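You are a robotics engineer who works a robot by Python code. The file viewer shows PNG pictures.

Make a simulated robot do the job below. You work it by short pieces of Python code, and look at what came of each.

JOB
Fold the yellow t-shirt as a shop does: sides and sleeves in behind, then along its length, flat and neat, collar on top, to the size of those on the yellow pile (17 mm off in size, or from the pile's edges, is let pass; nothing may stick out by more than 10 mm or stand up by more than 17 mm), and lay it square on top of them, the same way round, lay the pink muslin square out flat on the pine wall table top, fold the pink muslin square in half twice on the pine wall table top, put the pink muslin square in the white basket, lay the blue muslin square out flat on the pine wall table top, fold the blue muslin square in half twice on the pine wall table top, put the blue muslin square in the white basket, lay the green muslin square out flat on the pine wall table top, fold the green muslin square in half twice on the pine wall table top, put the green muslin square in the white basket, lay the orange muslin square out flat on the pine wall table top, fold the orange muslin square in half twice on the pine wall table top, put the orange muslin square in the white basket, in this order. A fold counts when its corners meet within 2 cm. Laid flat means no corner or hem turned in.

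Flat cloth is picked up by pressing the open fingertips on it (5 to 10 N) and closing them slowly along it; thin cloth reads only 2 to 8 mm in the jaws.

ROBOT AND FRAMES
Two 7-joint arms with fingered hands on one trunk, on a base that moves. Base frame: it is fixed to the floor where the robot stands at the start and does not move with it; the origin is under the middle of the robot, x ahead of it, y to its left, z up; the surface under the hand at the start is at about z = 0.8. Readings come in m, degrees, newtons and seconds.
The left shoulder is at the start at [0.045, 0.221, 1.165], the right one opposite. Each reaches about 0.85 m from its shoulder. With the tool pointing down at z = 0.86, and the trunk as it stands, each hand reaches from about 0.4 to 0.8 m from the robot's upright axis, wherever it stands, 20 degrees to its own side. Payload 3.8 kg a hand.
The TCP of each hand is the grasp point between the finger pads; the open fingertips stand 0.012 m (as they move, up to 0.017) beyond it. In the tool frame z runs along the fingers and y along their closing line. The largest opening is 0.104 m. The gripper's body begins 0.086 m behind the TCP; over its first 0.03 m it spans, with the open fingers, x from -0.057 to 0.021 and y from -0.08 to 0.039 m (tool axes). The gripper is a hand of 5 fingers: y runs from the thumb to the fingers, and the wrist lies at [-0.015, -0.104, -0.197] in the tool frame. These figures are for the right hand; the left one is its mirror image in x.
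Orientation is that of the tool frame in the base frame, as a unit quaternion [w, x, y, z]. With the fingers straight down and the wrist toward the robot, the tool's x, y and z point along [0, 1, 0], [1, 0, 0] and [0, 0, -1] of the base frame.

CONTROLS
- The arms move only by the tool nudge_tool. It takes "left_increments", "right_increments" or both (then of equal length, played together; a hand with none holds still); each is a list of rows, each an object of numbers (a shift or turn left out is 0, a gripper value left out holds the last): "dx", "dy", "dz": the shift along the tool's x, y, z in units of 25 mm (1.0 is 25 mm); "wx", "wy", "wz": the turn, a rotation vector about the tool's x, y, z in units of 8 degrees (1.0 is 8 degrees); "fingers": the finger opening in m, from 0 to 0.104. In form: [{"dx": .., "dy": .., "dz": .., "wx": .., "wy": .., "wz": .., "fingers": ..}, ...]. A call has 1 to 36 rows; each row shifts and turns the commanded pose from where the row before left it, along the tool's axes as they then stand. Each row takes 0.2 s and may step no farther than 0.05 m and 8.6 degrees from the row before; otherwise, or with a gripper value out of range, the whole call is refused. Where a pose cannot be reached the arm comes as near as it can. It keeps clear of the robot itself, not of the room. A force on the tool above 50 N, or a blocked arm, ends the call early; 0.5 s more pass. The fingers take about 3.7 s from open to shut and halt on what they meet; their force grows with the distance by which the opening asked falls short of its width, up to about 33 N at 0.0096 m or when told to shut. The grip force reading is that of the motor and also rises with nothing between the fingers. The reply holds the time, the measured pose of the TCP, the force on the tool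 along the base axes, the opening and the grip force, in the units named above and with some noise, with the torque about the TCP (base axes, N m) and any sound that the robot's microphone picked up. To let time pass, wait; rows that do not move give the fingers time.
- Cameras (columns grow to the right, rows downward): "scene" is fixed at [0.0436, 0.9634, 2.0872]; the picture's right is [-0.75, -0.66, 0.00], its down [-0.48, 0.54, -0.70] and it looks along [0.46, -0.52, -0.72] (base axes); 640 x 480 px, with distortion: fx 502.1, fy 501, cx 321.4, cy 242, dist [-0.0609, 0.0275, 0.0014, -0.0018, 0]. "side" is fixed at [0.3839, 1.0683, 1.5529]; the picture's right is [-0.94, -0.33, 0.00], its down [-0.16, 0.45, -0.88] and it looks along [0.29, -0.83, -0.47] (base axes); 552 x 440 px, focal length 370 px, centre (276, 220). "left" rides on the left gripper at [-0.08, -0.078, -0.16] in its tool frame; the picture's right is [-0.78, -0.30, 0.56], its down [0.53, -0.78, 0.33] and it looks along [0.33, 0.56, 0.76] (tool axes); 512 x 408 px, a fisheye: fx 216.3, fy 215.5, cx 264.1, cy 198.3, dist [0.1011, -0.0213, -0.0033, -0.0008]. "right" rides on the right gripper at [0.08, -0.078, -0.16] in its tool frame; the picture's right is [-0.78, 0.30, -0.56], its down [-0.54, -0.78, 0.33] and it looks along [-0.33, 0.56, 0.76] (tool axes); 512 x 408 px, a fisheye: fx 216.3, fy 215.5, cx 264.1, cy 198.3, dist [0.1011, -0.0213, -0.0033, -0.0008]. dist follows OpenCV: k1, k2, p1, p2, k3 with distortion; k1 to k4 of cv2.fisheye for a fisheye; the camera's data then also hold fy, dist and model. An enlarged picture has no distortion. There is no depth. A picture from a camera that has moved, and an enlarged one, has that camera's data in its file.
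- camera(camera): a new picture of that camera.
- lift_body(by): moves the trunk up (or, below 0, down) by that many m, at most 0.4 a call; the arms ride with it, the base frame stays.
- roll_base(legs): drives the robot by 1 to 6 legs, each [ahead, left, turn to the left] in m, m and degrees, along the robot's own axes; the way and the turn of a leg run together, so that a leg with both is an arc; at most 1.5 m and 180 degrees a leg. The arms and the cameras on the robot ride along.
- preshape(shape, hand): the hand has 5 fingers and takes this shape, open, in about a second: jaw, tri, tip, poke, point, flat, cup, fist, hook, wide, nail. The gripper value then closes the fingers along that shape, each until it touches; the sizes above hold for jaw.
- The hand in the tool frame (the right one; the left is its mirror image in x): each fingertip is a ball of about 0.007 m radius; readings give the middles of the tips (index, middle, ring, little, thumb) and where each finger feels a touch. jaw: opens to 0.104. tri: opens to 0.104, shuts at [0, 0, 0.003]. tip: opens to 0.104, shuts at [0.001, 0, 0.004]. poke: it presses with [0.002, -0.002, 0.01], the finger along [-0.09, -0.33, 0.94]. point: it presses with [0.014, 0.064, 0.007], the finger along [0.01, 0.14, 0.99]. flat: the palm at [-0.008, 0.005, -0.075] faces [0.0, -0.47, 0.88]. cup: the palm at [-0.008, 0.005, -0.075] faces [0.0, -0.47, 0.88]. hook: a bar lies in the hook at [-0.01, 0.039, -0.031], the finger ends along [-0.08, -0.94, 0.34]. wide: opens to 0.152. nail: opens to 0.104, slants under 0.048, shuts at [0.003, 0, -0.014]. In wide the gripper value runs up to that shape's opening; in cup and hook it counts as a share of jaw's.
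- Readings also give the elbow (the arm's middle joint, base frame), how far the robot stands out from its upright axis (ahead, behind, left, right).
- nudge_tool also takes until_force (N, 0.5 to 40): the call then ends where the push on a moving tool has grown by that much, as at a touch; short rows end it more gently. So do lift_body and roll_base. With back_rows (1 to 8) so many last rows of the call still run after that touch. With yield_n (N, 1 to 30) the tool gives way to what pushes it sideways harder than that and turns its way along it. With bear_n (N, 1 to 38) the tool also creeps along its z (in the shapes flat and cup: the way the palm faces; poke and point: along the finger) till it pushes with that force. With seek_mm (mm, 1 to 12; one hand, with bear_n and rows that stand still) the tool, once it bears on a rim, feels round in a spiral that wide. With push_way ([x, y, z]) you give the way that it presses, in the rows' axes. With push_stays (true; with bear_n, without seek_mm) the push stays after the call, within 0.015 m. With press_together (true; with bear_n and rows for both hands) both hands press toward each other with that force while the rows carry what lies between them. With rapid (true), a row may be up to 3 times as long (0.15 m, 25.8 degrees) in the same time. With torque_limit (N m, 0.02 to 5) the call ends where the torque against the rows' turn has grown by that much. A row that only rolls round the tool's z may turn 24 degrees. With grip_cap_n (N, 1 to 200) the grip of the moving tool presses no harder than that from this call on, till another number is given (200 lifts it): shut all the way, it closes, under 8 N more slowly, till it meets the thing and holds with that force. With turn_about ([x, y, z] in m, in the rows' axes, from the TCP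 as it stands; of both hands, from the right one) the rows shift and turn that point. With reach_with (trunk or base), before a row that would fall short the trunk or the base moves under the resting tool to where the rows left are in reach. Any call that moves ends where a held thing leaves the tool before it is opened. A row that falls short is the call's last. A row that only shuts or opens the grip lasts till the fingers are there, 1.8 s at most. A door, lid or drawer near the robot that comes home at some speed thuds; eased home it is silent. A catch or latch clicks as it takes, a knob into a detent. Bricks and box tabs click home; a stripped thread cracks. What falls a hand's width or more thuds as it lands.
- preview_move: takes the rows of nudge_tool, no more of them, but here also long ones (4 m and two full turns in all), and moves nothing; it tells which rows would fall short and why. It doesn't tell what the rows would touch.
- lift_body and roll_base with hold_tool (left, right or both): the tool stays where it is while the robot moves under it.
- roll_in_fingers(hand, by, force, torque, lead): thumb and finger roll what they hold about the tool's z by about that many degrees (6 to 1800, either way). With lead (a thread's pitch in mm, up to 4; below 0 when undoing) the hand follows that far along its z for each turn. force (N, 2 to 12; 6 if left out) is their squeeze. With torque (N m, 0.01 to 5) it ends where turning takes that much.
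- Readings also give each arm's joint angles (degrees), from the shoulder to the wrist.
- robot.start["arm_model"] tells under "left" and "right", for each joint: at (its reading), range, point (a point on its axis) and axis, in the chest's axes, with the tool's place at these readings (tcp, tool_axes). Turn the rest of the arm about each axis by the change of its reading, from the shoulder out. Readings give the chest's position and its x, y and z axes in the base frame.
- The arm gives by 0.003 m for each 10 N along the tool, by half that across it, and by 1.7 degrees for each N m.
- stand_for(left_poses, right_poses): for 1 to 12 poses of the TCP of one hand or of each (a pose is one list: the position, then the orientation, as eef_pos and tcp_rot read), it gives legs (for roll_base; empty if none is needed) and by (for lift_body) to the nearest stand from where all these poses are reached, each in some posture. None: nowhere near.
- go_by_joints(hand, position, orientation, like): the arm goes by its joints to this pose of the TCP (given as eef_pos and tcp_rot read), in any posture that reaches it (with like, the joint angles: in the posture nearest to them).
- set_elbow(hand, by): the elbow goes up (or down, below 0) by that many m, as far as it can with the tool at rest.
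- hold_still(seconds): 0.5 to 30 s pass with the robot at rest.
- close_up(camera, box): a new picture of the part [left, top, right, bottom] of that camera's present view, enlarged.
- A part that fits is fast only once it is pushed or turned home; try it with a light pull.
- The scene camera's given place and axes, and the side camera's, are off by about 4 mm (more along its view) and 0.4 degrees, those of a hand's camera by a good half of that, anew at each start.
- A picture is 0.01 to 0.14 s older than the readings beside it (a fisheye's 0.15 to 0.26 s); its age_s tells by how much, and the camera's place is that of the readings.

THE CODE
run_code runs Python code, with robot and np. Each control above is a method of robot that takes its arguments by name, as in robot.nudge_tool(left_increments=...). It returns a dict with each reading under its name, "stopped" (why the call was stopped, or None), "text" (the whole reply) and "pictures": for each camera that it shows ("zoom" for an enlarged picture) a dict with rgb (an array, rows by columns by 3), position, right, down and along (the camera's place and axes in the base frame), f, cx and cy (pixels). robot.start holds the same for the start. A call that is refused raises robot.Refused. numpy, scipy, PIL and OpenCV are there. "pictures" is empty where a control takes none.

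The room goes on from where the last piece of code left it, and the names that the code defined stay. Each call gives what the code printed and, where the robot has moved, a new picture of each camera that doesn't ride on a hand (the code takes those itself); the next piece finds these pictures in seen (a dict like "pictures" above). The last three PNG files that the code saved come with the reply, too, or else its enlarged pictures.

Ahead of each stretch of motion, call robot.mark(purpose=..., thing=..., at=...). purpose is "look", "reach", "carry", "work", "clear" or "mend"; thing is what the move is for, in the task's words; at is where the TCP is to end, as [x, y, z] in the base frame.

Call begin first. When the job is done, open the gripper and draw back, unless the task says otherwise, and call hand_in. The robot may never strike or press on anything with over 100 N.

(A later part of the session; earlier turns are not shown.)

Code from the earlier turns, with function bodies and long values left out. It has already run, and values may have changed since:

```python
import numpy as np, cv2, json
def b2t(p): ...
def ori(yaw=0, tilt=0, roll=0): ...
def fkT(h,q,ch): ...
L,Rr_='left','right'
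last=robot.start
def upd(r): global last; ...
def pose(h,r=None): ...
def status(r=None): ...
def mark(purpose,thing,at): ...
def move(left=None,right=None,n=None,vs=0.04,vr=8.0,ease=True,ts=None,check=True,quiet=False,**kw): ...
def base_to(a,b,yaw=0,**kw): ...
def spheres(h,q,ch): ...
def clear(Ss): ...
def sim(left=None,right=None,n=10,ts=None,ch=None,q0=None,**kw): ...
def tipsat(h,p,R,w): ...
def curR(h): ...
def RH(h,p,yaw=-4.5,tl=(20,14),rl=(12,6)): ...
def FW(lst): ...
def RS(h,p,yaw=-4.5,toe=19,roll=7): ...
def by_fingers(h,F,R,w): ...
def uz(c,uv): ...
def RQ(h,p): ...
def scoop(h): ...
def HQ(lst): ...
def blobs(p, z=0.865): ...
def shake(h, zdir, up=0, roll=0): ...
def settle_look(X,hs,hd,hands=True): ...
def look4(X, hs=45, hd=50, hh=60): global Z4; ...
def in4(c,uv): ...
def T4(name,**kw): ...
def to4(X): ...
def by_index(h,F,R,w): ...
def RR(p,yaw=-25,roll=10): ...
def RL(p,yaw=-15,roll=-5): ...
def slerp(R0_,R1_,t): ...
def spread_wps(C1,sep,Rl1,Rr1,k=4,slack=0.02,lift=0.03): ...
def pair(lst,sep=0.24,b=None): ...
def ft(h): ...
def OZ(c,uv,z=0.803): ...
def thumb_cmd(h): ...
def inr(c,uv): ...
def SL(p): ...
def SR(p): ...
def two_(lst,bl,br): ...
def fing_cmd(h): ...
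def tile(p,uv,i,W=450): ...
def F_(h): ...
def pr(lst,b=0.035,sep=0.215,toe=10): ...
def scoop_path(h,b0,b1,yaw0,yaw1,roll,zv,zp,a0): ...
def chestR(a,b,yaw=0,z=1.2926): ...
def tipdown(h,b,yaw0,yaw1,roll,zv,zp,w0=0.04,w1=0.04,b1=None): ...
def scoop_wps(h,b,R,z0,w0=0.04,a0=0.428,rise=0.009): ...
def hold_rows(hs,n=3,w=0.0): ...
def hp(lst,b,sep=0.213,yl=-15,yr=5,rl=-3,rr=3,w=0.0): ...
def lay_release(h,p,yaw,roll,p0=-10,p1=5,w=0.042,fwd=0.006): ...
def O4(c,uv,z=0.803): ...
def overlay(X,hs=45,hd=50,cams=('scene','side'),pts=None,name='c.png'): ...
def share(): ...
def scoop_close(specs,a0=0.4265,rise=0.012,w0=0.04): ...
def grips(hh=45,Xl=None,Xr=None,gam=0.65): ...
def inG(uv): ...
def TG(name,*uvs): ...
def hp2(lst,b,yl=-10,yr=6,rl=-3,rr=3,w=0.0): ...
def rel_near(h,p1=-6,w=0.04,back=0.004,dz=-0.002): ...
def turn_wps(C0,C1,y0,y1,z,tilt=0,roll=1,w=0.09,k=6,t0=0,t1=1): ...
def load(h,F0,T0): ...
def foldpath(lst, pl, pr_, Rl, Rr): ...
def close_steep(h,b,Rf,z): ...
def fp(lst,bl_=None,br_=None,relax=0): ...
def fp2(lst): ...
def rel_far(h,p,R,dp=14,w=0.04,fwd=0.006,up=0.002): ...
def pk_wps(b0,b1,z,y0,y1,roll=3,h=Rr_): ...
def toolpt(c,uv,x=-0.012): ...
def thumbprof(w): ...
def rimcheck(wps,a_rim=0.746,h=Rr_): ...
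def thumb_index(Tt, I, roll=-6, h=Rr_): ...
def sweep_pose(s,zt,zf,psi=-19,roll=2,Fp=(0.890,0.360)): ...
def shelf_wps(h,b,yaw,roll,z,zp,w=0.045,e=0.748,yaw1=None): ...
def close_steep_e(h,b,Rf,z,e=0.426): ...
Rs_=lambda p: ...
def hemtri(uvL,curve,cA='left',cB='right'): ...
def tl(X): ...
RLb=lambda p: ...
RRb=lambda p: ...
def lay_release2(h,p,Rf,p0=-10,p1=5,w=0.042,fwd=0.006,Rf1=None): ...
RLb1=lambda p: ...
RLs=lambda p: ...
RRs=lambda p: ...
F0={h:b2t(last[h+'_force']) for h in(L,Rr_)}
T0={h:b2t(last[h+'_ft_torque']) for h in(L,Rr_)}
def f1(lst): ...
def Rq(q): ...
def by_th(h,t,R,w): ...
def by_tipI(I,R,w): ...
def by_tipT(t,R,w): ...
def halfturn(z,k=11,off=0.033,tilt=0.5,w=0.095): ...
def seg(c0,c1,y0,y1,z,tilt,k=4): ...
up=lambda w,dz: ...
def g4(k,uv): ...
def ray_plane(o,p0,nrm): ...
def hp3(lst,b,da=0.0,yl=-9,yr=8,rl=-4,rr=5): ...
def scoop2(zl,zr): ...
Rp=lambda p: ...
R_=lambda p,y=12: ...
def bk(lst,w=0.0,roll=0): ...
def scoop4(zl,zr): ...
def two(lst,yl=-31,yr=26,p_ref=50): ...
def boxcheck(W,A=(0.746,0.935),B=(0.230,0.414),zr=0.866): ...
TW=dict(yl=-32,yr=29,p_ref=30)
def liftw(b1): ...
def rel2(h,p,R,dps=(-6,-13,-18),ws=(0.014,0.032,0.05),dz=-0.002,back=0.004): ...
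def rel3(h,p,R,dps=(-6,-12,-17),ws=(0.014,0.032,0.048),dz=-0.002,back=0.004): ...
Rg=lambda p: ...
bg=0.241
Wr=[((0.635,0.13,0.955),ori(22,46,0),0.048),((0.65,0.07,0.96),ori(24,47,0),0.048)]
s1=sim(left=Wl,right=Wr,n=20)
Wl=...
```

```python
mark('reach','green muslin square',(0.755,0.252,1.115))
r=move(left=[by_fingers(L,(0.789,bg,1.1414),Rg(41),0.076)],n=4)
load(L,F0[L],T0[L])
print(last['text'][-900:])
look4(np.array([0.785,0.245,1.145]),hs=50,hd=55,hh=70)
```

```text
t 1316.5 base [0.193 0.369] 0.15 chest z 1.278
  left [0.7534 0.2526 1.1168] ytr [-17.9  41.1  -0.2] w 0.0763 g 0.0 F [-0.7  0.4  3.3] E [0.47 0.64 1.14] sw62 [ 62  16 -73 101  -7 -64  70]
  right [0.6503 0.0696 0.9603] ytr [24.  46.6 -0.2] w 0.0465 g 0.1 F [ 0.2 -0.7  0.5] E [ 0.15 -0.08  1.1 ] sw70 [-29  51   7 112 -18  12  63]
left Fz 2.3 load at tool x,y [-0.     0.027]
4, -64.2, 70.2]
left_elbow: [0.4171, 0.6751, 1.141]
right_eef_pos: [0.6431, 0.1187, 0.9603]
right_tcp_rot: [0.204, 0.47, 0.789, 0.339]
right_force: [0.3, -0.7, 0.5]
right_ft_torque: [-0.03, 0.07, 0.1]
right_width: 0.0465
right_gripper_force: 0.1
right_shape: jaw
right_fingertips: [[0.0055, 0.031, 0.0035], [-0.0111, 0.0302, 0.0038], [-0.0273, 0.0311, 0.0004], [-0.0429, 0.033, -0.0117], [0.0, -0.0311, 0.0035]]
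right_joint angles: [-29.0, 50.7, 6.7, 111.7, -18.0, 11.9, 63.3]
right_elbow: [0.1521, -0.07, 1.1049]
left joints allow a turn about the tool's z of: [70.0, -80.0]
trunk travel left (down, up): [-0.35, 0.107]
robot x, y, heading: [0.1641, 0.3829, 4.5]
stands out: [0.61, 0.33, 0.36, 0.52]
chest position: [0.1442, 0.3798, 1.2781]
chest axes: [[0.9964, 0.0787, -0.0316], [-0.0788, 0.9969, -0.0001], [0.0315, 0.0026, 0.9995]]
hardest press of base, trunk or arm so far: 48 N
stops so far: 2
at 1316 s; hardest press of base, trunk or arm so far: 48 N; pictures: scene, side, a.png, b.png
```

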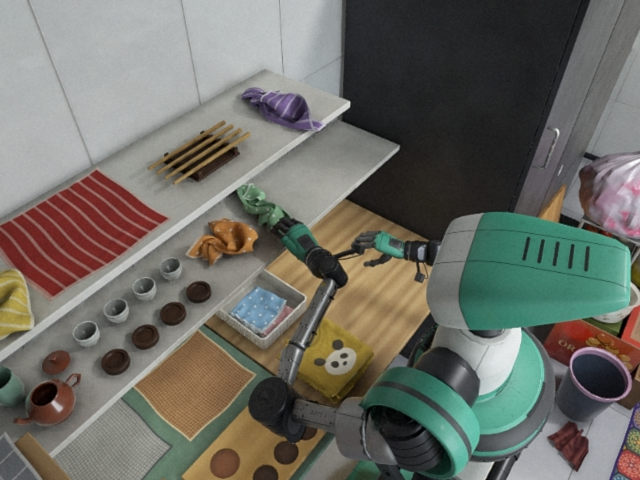

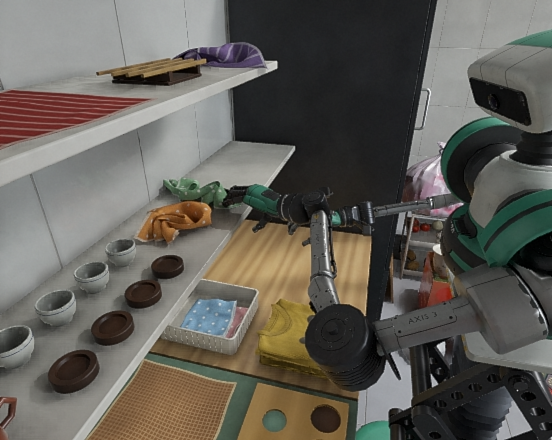

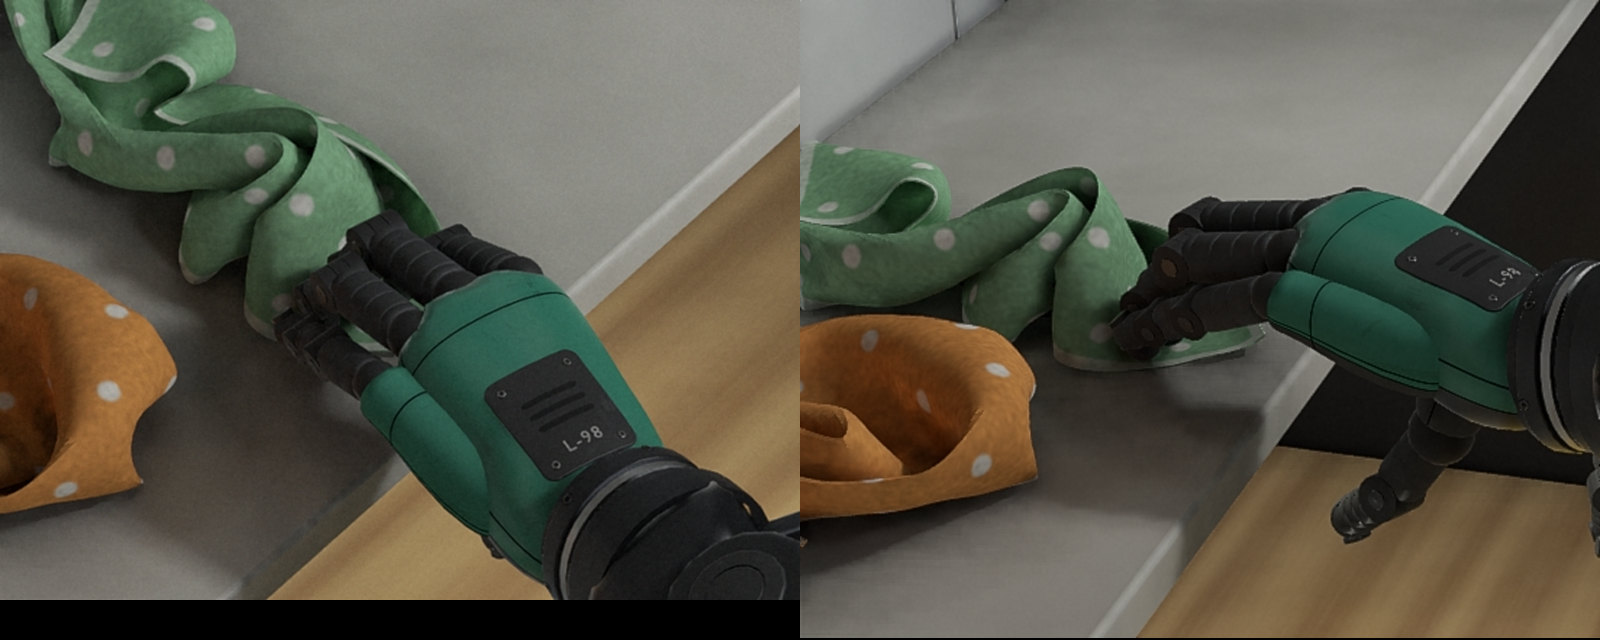

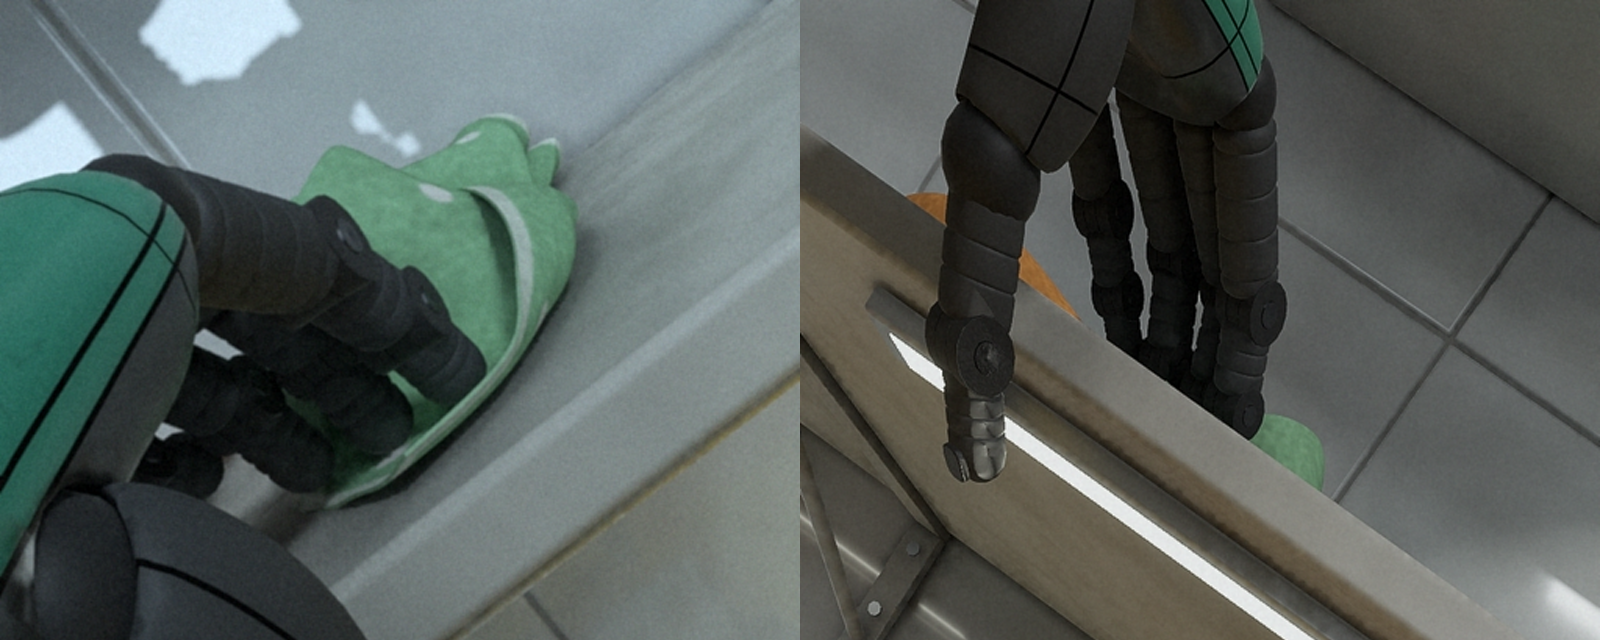

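```python
mark('reach','green muslin square',(0.74,0.245,1.13))
zz=1.1408
r=move(left=[by_fingers(L,(0.768,bg,zz),Rg(52),0.047),by_fingers(L,(0.754,bg,zz),Rg(58),0.03)],n=10)
load(L,F0[L],T0[L])
look4(np.array([0.755,0.245,1.14]),hs=50,hd=45,hh=60)
```

```text
t 1318.9 base [0.193 0.369] 0.15 chest z 1.278
  left [0.7402 0.2456 1.1254] ytr [-18.1  57.9   0.2] w 0.0318 g 0.1 F [-0.4  0.2  4.3] E [0.45 0.65 1.12] sw61 [ 56  17 -78 103 -35 -61  84]
  right [0.6503 0.0695 0.96  ] ytr [24.  46.6 -0.2] w 0.0465 g 0.1 F [ 0.3 -0.6  0.6] E [ 0.15 -0.08  1.1 ] sw70 [-29  51   7 112 -18  12  63]
left Fz 3.3 load at tool x,y [0.001 0.002]
at 1319 s; hardest press of base, trunk or arm so far: 48 N; pictures: scene, side, a.png, b.png
```

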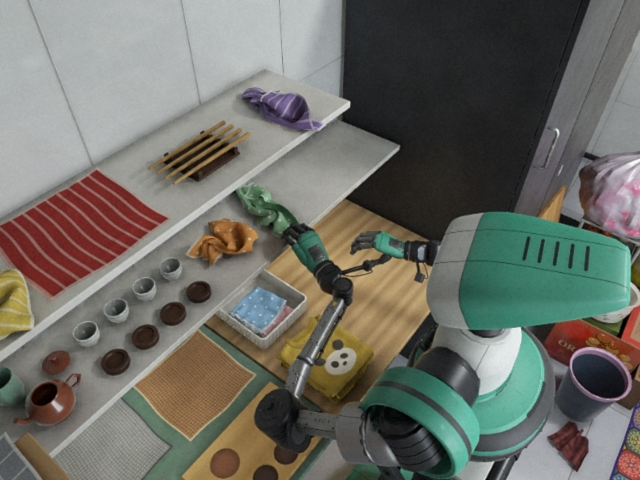

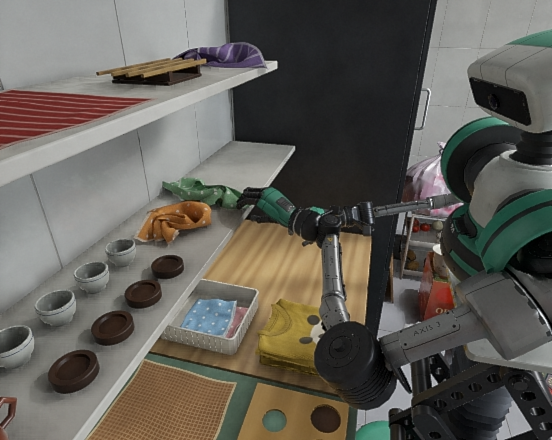

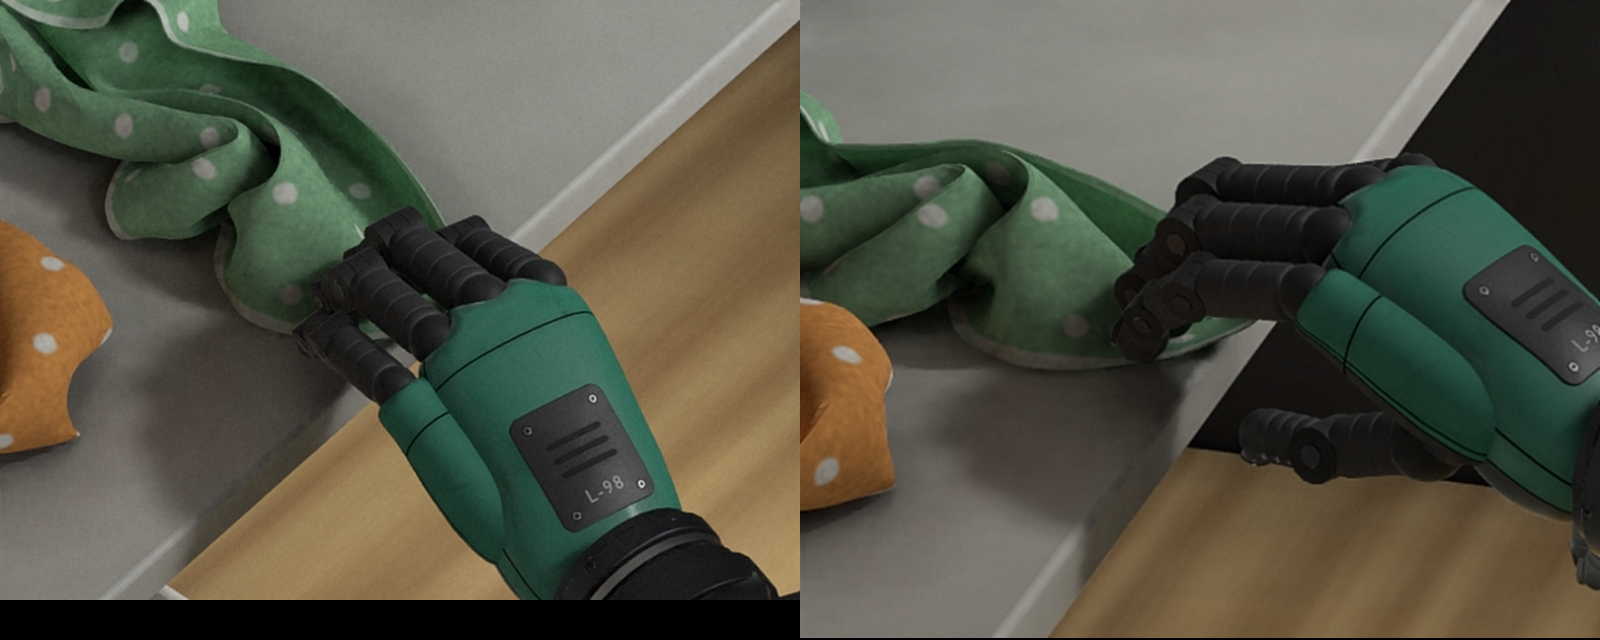

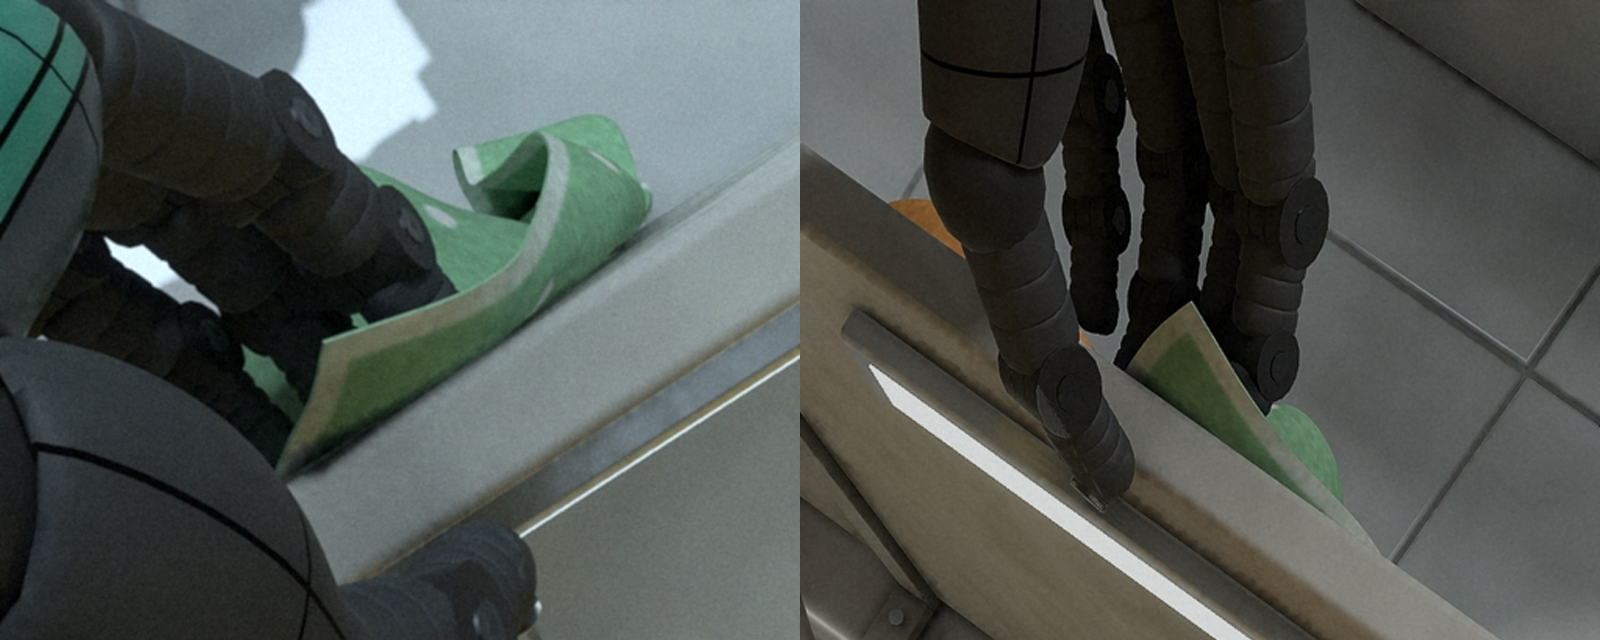

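```python
W=close_steep_e(L,bg,Rg,1.1408,e=0.747); W=W+[W[-1]]
r=move(left=W,n=12,ease=False)
look4(np.array([0.745,0.245,1.145]),hs=50,hd=45,hh=60)
```

```text
t 1322.2 base [0.193 0.369] 0.15 chest z 1.279
  left [0.7386 0.2433 1.1531] ytr [-18.2  50.2   0. ] w 0.0032 g 6.4 F [-1.2 -0.   0.8] E [0.46 0.64 1.14] sw62 [ 61  16 -74 105 -18 -65  74]
  right [0.6507 0.0693 0.9599] ytr [24.  46.6 -0.2] w 0.0465 g 0.0 F [ 0.4 -0.6  0.6] E [ 0.15 -0.08  1.1 ] sw70 [-29  51   7 112 -18  12  63]
at 1323 s; hardest press of base, trunk or arm so far: 48 N; pictures: scene, side, a.png, b.png
```

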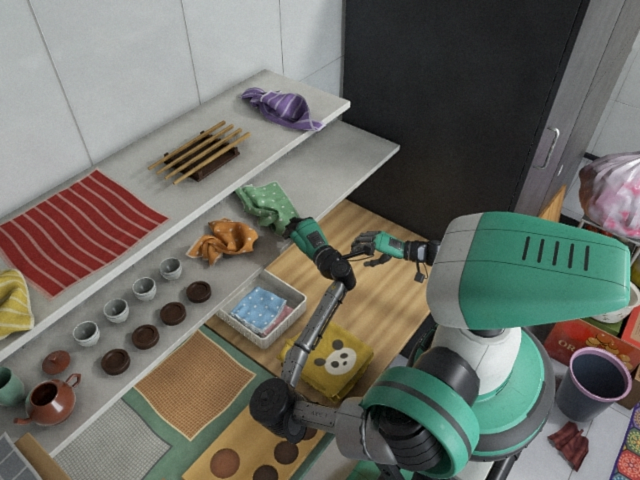

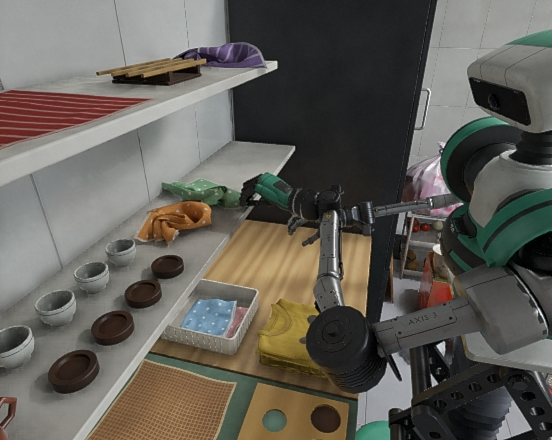

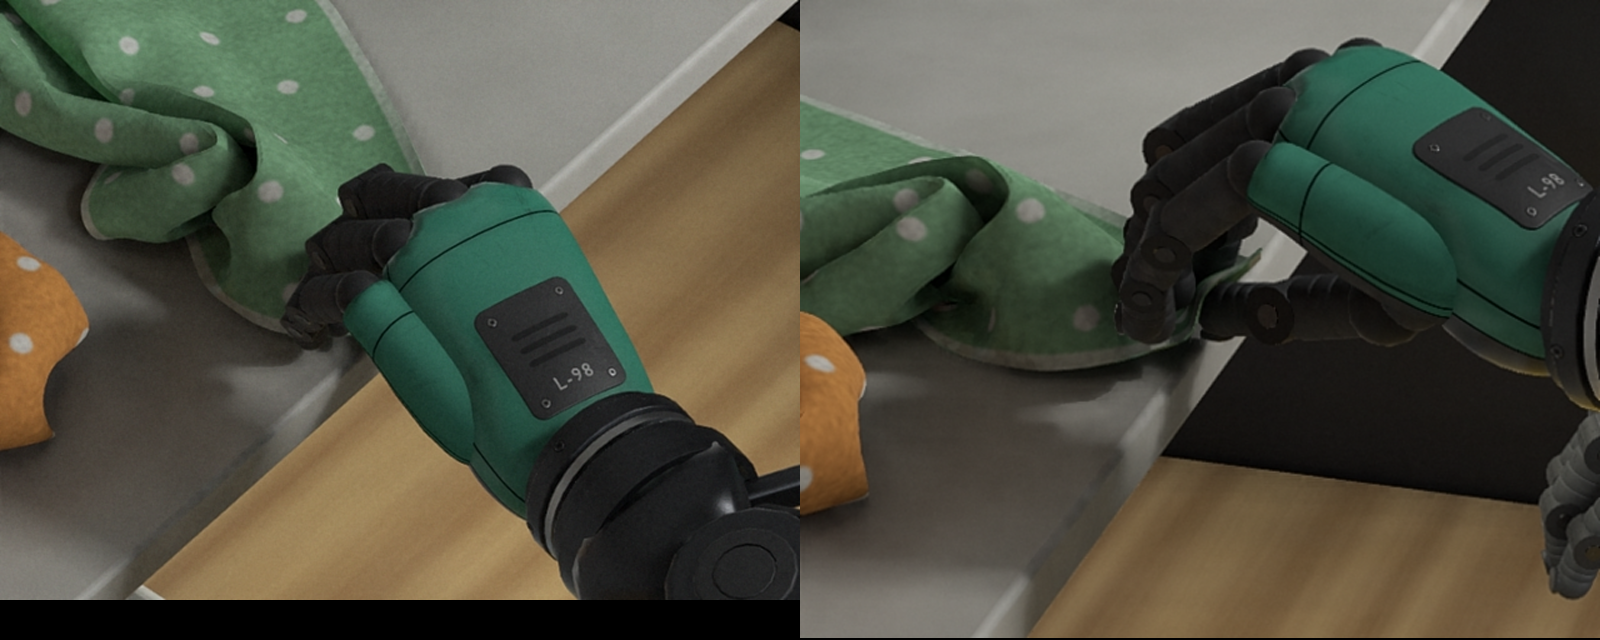

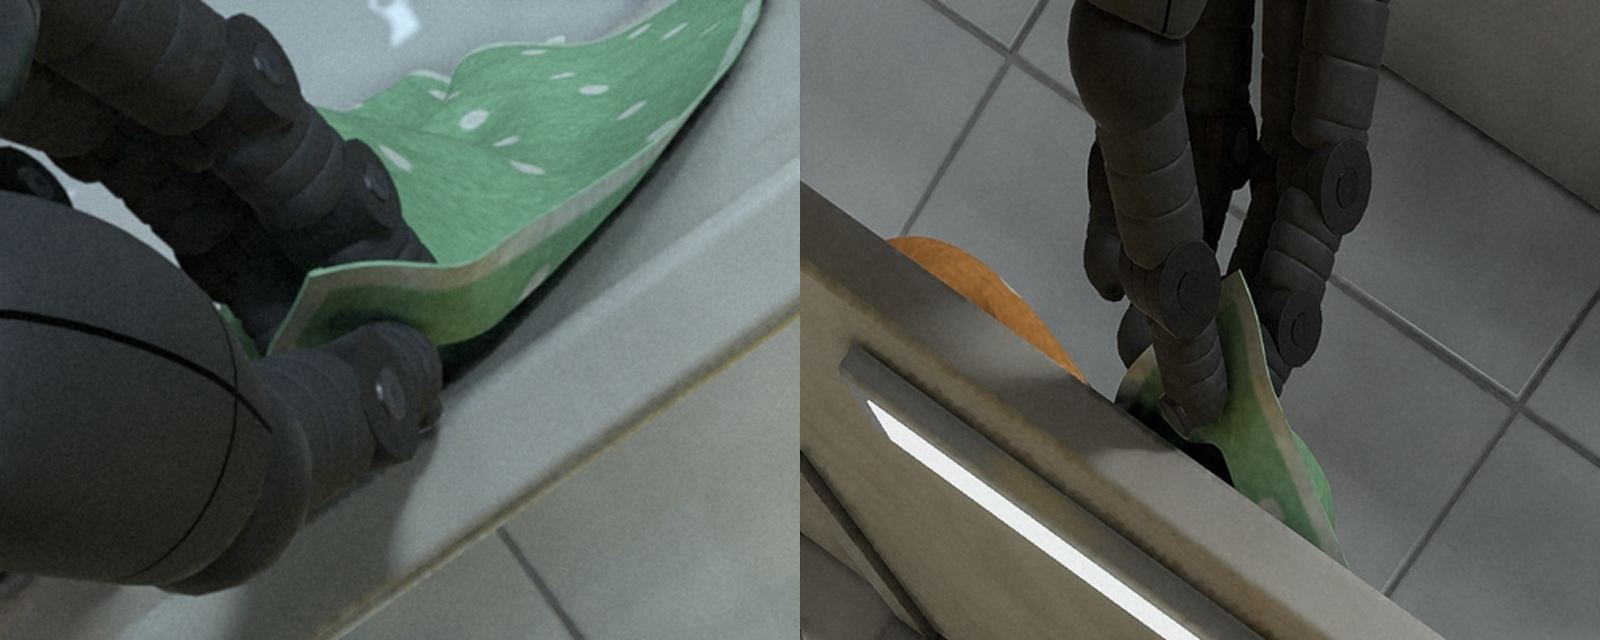

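```python
look4(np.array([0.86,0.24,1.15]),hs=70,hd=75,hh=90)
```

```text
at 1323 s; hardest press of base, trunk or arm so far: 48 N; pictures: a.png, b.png
```

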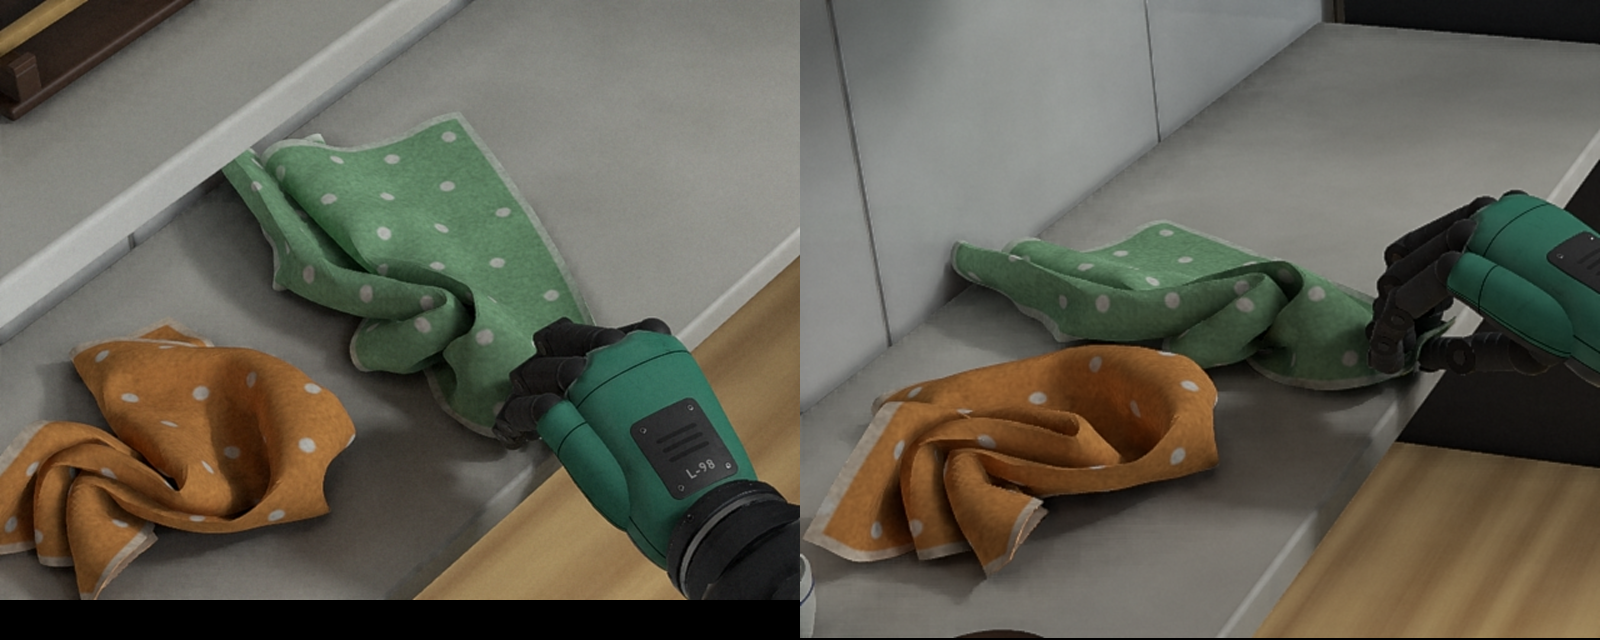

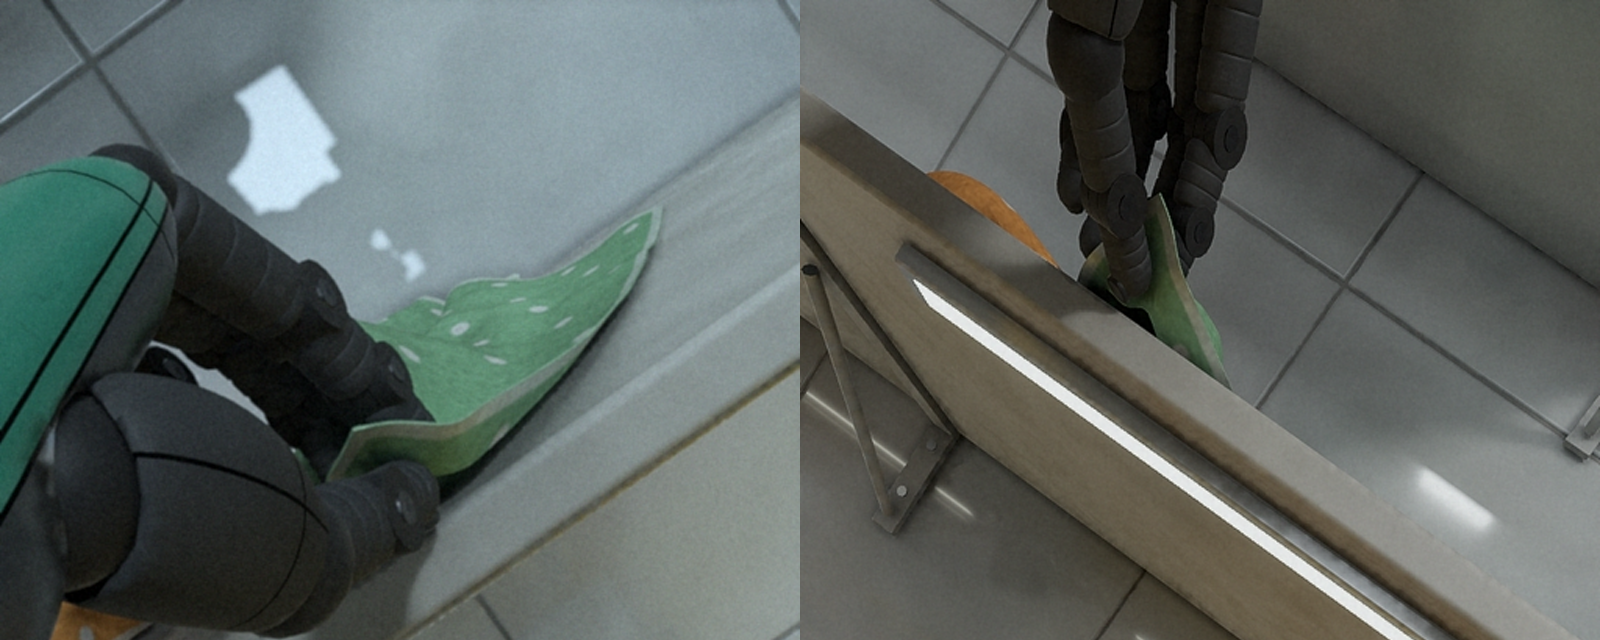

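```python
Wl=[((0.73,bg,1.20),Rg(48),0.0),((0.722,bg,1.275),Rg(45),0.0)]
e,aa,wo,q=sim(left=Wl,n=8)
for t in (0.25,0.5,0.75,1.0):
    ch=chestR(0.193+(-0.067-0.193)*t,0.369+(0.118-0.369)*t,0,1.278)
    out={}
    for h in (L,Rr_):
        cl=clear(spheres(h,q[h],ch)); out[h]={k:v for k,v in cl.items() if v[0]<0.06}
    print(t,out)
ch=chestR(-0.067,0.118,0,1.278)
p1=fkT(L,q[L],ch)[0]; print(p1)
Wp=[((0.51,0.11,1.28),ori(15,40,10),0.0),((0.565,0.245,1.278),ori(52,35,20),0.0)]
sim(left=Wp,n=12,ch=ch,q0=q)
```

```text
err {'left': 0} arm-arm (0.207, 'cam', 'palm', 0) {}
   left [ 74.  11. -63. 107.   4. -78.  60.] sw62 E [0.49 0.62 1.2 ]
0.25 {'left': {}, 'right': {}}
0.5 {'left': {}, 'right': {}}
0.75 {'left': {}, 'right': {'fridge': (0.057, 'wrist')}}
1.0 {'left': {}, 'right': {'fridge': (0.028, 'palm')}}
[ 0.4619 -0.0118  1.2743]
err {'left': 0.0001} arm-arm (0.3, 'cam', 'palm', 0) {('right', 'fridge'): (0.028, 'palm', 0)}
   left [  88.   -2.  -60.   54.  -12. -114.   53.] sw62 E [0.24 0.3  1.27]
at 1323 s; hardest press of base, trunk or arm so far: 48 N; pictures: none, as the robot has not moved
```

```python
mark('carry','green muslin square',(0.565,0.245,1.278))
move(left=Wl,n=6,quiet=True)
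base_to(-0.067,0.118,0)
if last['left_gripper_force']>4:
    move(left=Wp,n=14)
    upd(robot.hold_still(seconds=2.0))
look4(np.array([0.565,0.245,1.10]),hs=110,hd=130,hh=130)
```

```text
t 1327.9 base [-0.064  0.118] 0.45 chest z 1.279
  left [ 0.4661 -0.0047  1.2741] ytr [-17.8  45.   -0.2] w 0.0 g 14.2 F [-1.2  0.4  0.8] E [0.23 0.37 1.2 ] sw61 [ 73  10 -63 107   4 -78  60]
  right [ 0.3938 -0.1772  0.9599] ytr [24.5 46.9 -0.1] w 0.0469 g 0.1 F [ 0.3 -0.7  0.5] E [-0.11 -0.33  1.11] sw70 [-29  50   7 111 -18  13  63]
t 1332.0 base [-0.064  0.118] 0.45 chest z 1.278
  left [0.564  0.2441 1.2782] ytr [52.4 35.  20. ] w 0.0 g 13.9 F [0.3 0.6 0.6] E [0.24 0.31 1.28] sw68 [  90   -2  -66   54   -6 -115   56]
  right [ 0.3931 -0.1781  0.9599] ytr [24.5 46.9 -0.1] w 0.0469 g 0.1 F [ 0.3 -0.7  0.4] E [-0.11 -0.33  1.11] sw70 [-29  51   7 111 -18  13  63]
at 1335 s; hardest press of base, trunk or arm so far: 48 N; pictures: scene, side, a.png, b.png
```

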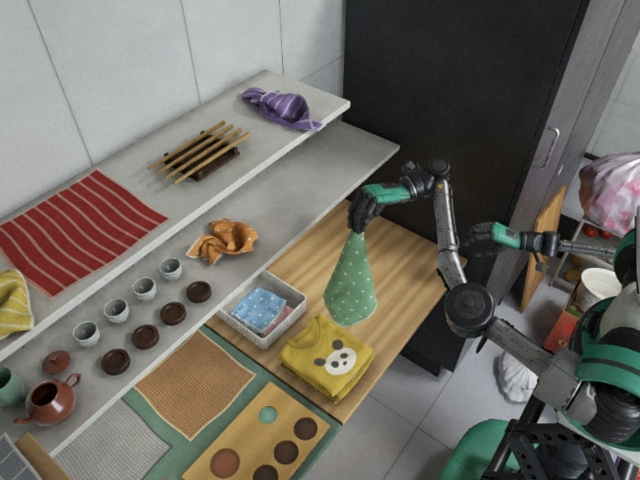

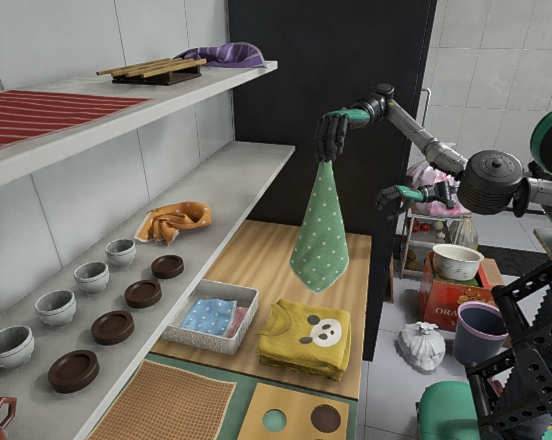

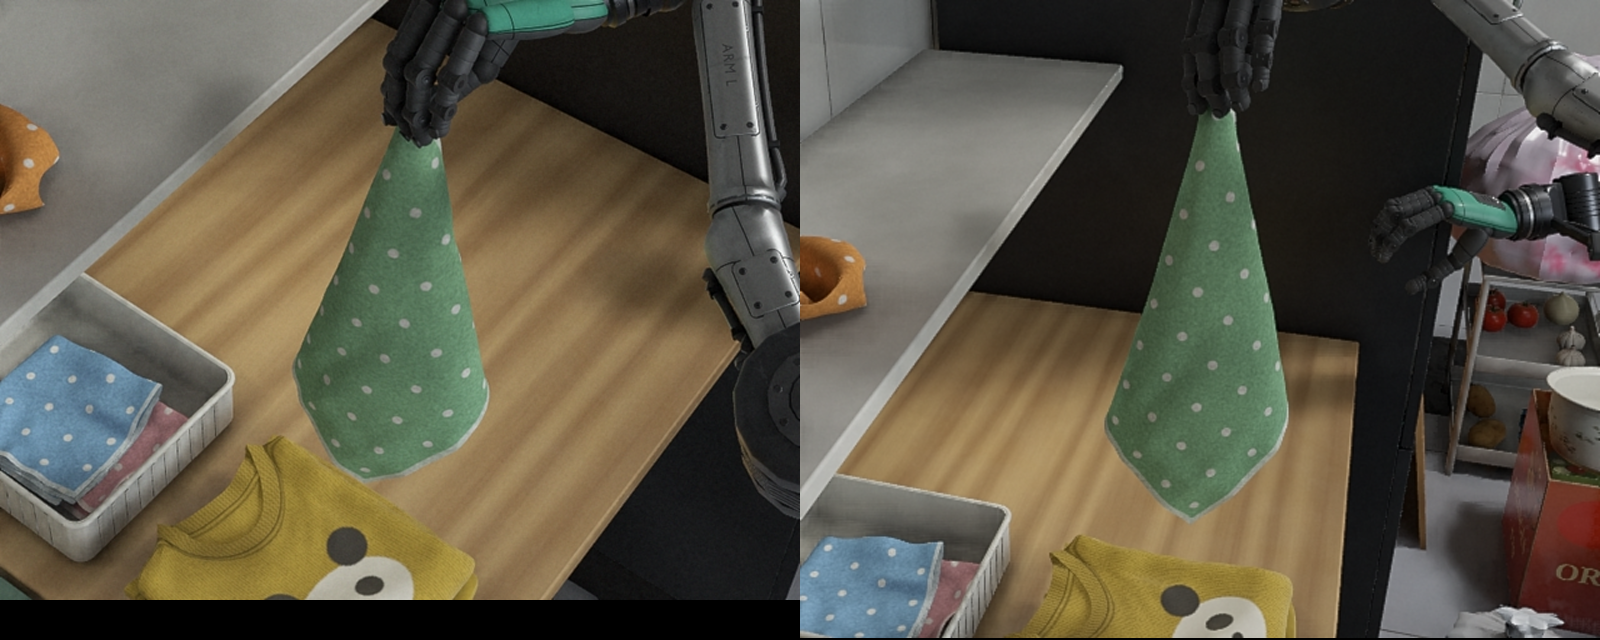

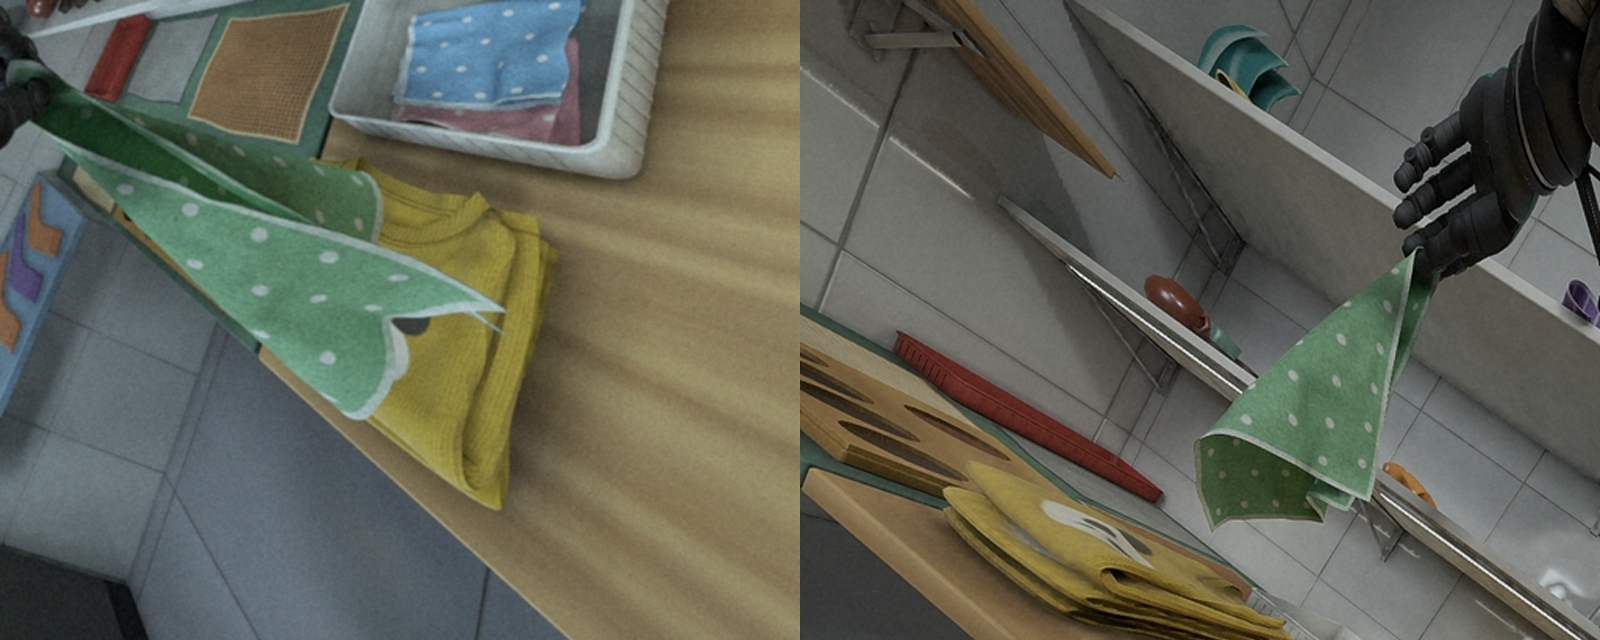

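```python
look4(np.array([0.585,0.19,1.05]),hs=70,hd=80,hh=55)
```

```text
at 1335 s; hardest press of base, trunk or arm so far: 48 N; pictures: a.png, b.png
```

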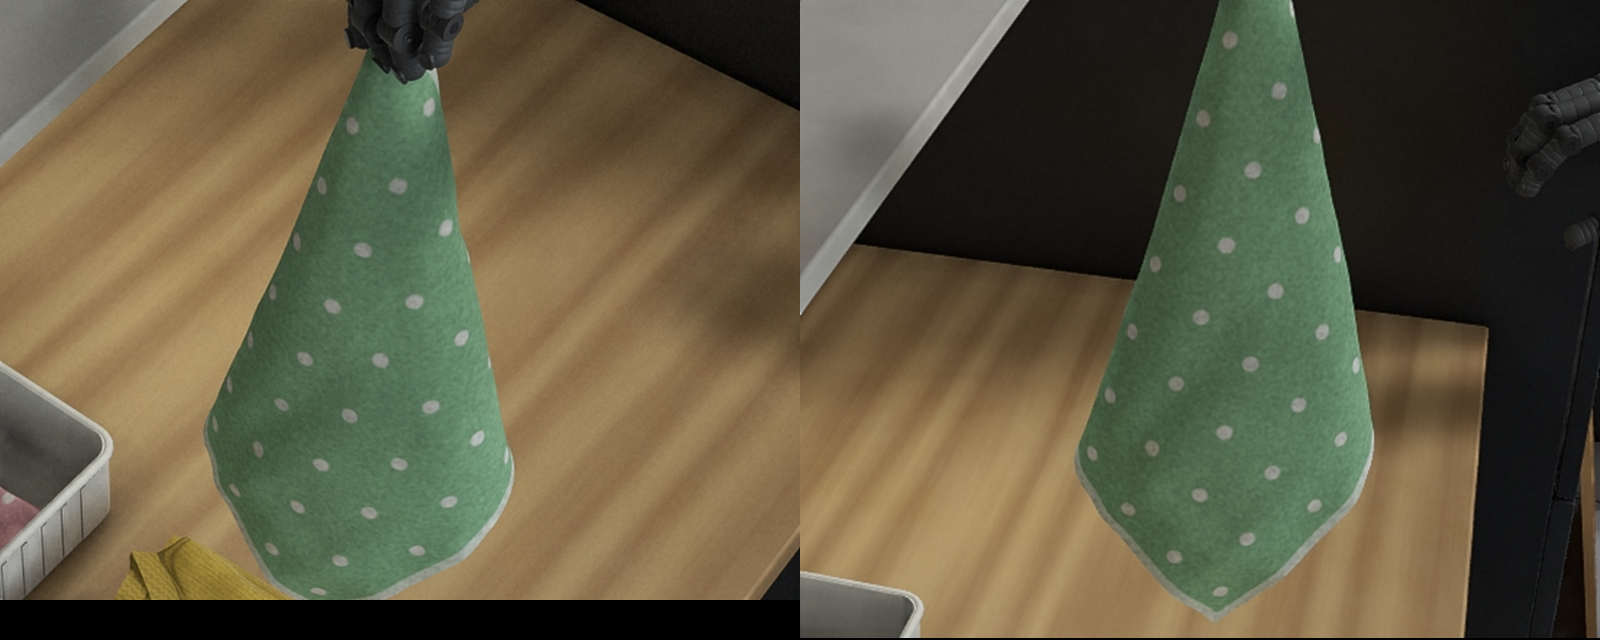

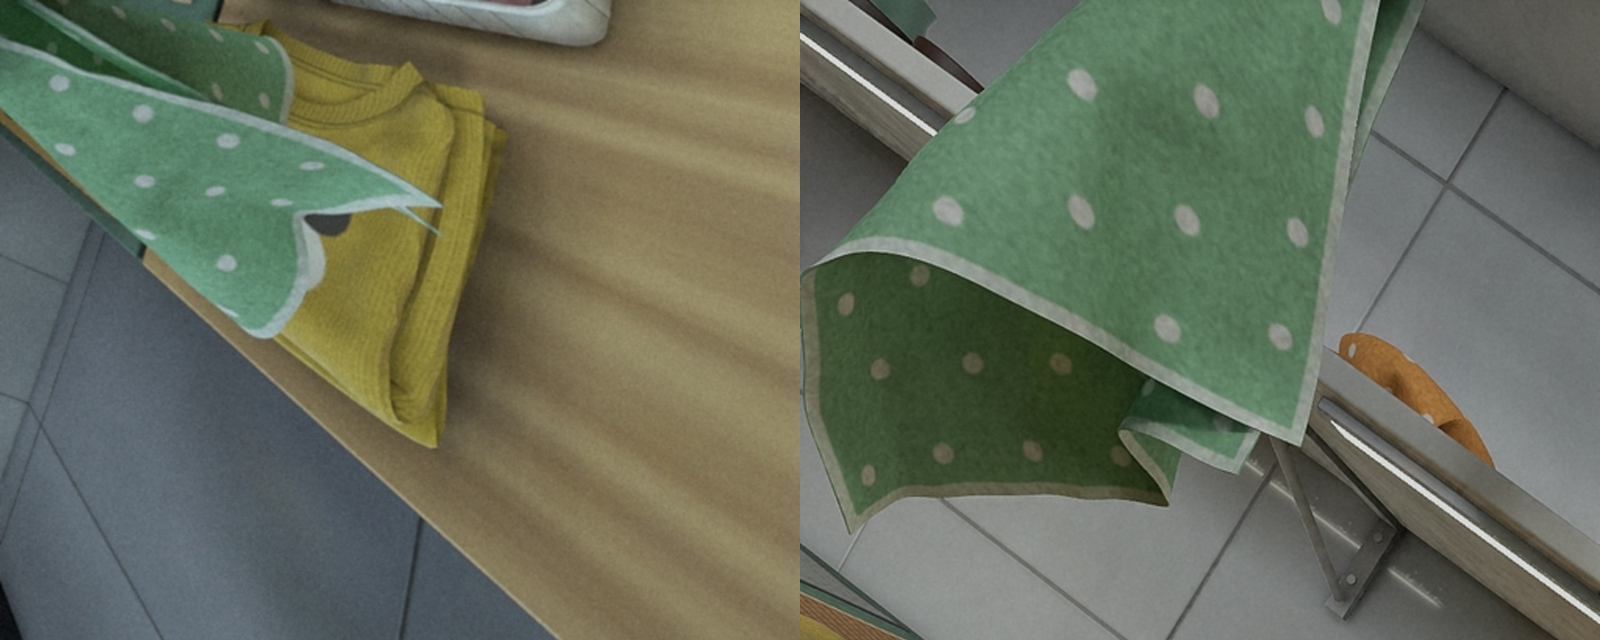

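```python
print(b2t(Z4['left']['position']),b2t(Z4['right']['position']))
T4('near a',left=(442,207),right=(1301,446))
T4('near b',left=(441,235),right=(1301,446))
T4('far a',left=(442,207),right=(1240,473))
T4('far b',left=(441,235),right=(1240,473))
T4('bottom',side=(1215,621),right=(852,533))
T4('innerfold',left=(295,213),right=(1120,430))
T4('nearfold',left=(258,338),right=(803,270))
T4('farfold',side=(1076,462),right=(1170,505))
```

```text
[0.554  0.0138 1.3311] [ 0.1887 -0.1915  1.0108]
near a [0.5689 0.1729 1.0621] [array([-10.9,   1.5]), array([6.5, 8.2])]
near b [0.5617 0.1699 1.062 ] [array([-4.4,  0.5]), array([2.5, 3.3])]
far a [0.5687 0.1846 1.0393] [array([-15.6,   2.4]), array([10.8, 12.6])]
far b [0.561  0.1812 1.0395] [array([-9.3,  1.2]), array([6.3, 7.5])]
bottom [0.5515 0.299  0.9352] [array([4.7, 6.5]), array([12.2,  1. ])]
innerfold [0.5458 0.2259 1.0268] [array([ 3.6, -0.7]), array([-3.5, -4.7])]
nearfold [0.4749 0.2497 1.0011] [array([-8.1,  1.9]), array([12.8, 16.7])]
farfold [0.6329 0.2835 1.015 ] [array([-0.6, -1.8]), array([-2.2,  0.2])]
at 1335 s; hardest press of base, trunk or arm so far: 48 N; pictures: none, as the robot has not moved
```

```python
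look4(np.array([0.57,0.21,1.17]),hs=70,hd=80,hh=75)
print(pose(L)[1].T@np.array([0,0,-1.]))
```

```text
[-0.3417 -0.5406  0.7688]
at 1335 s; hardest press of base, trunk or arm so far: 48 N; pictures: a.png, b.png
```

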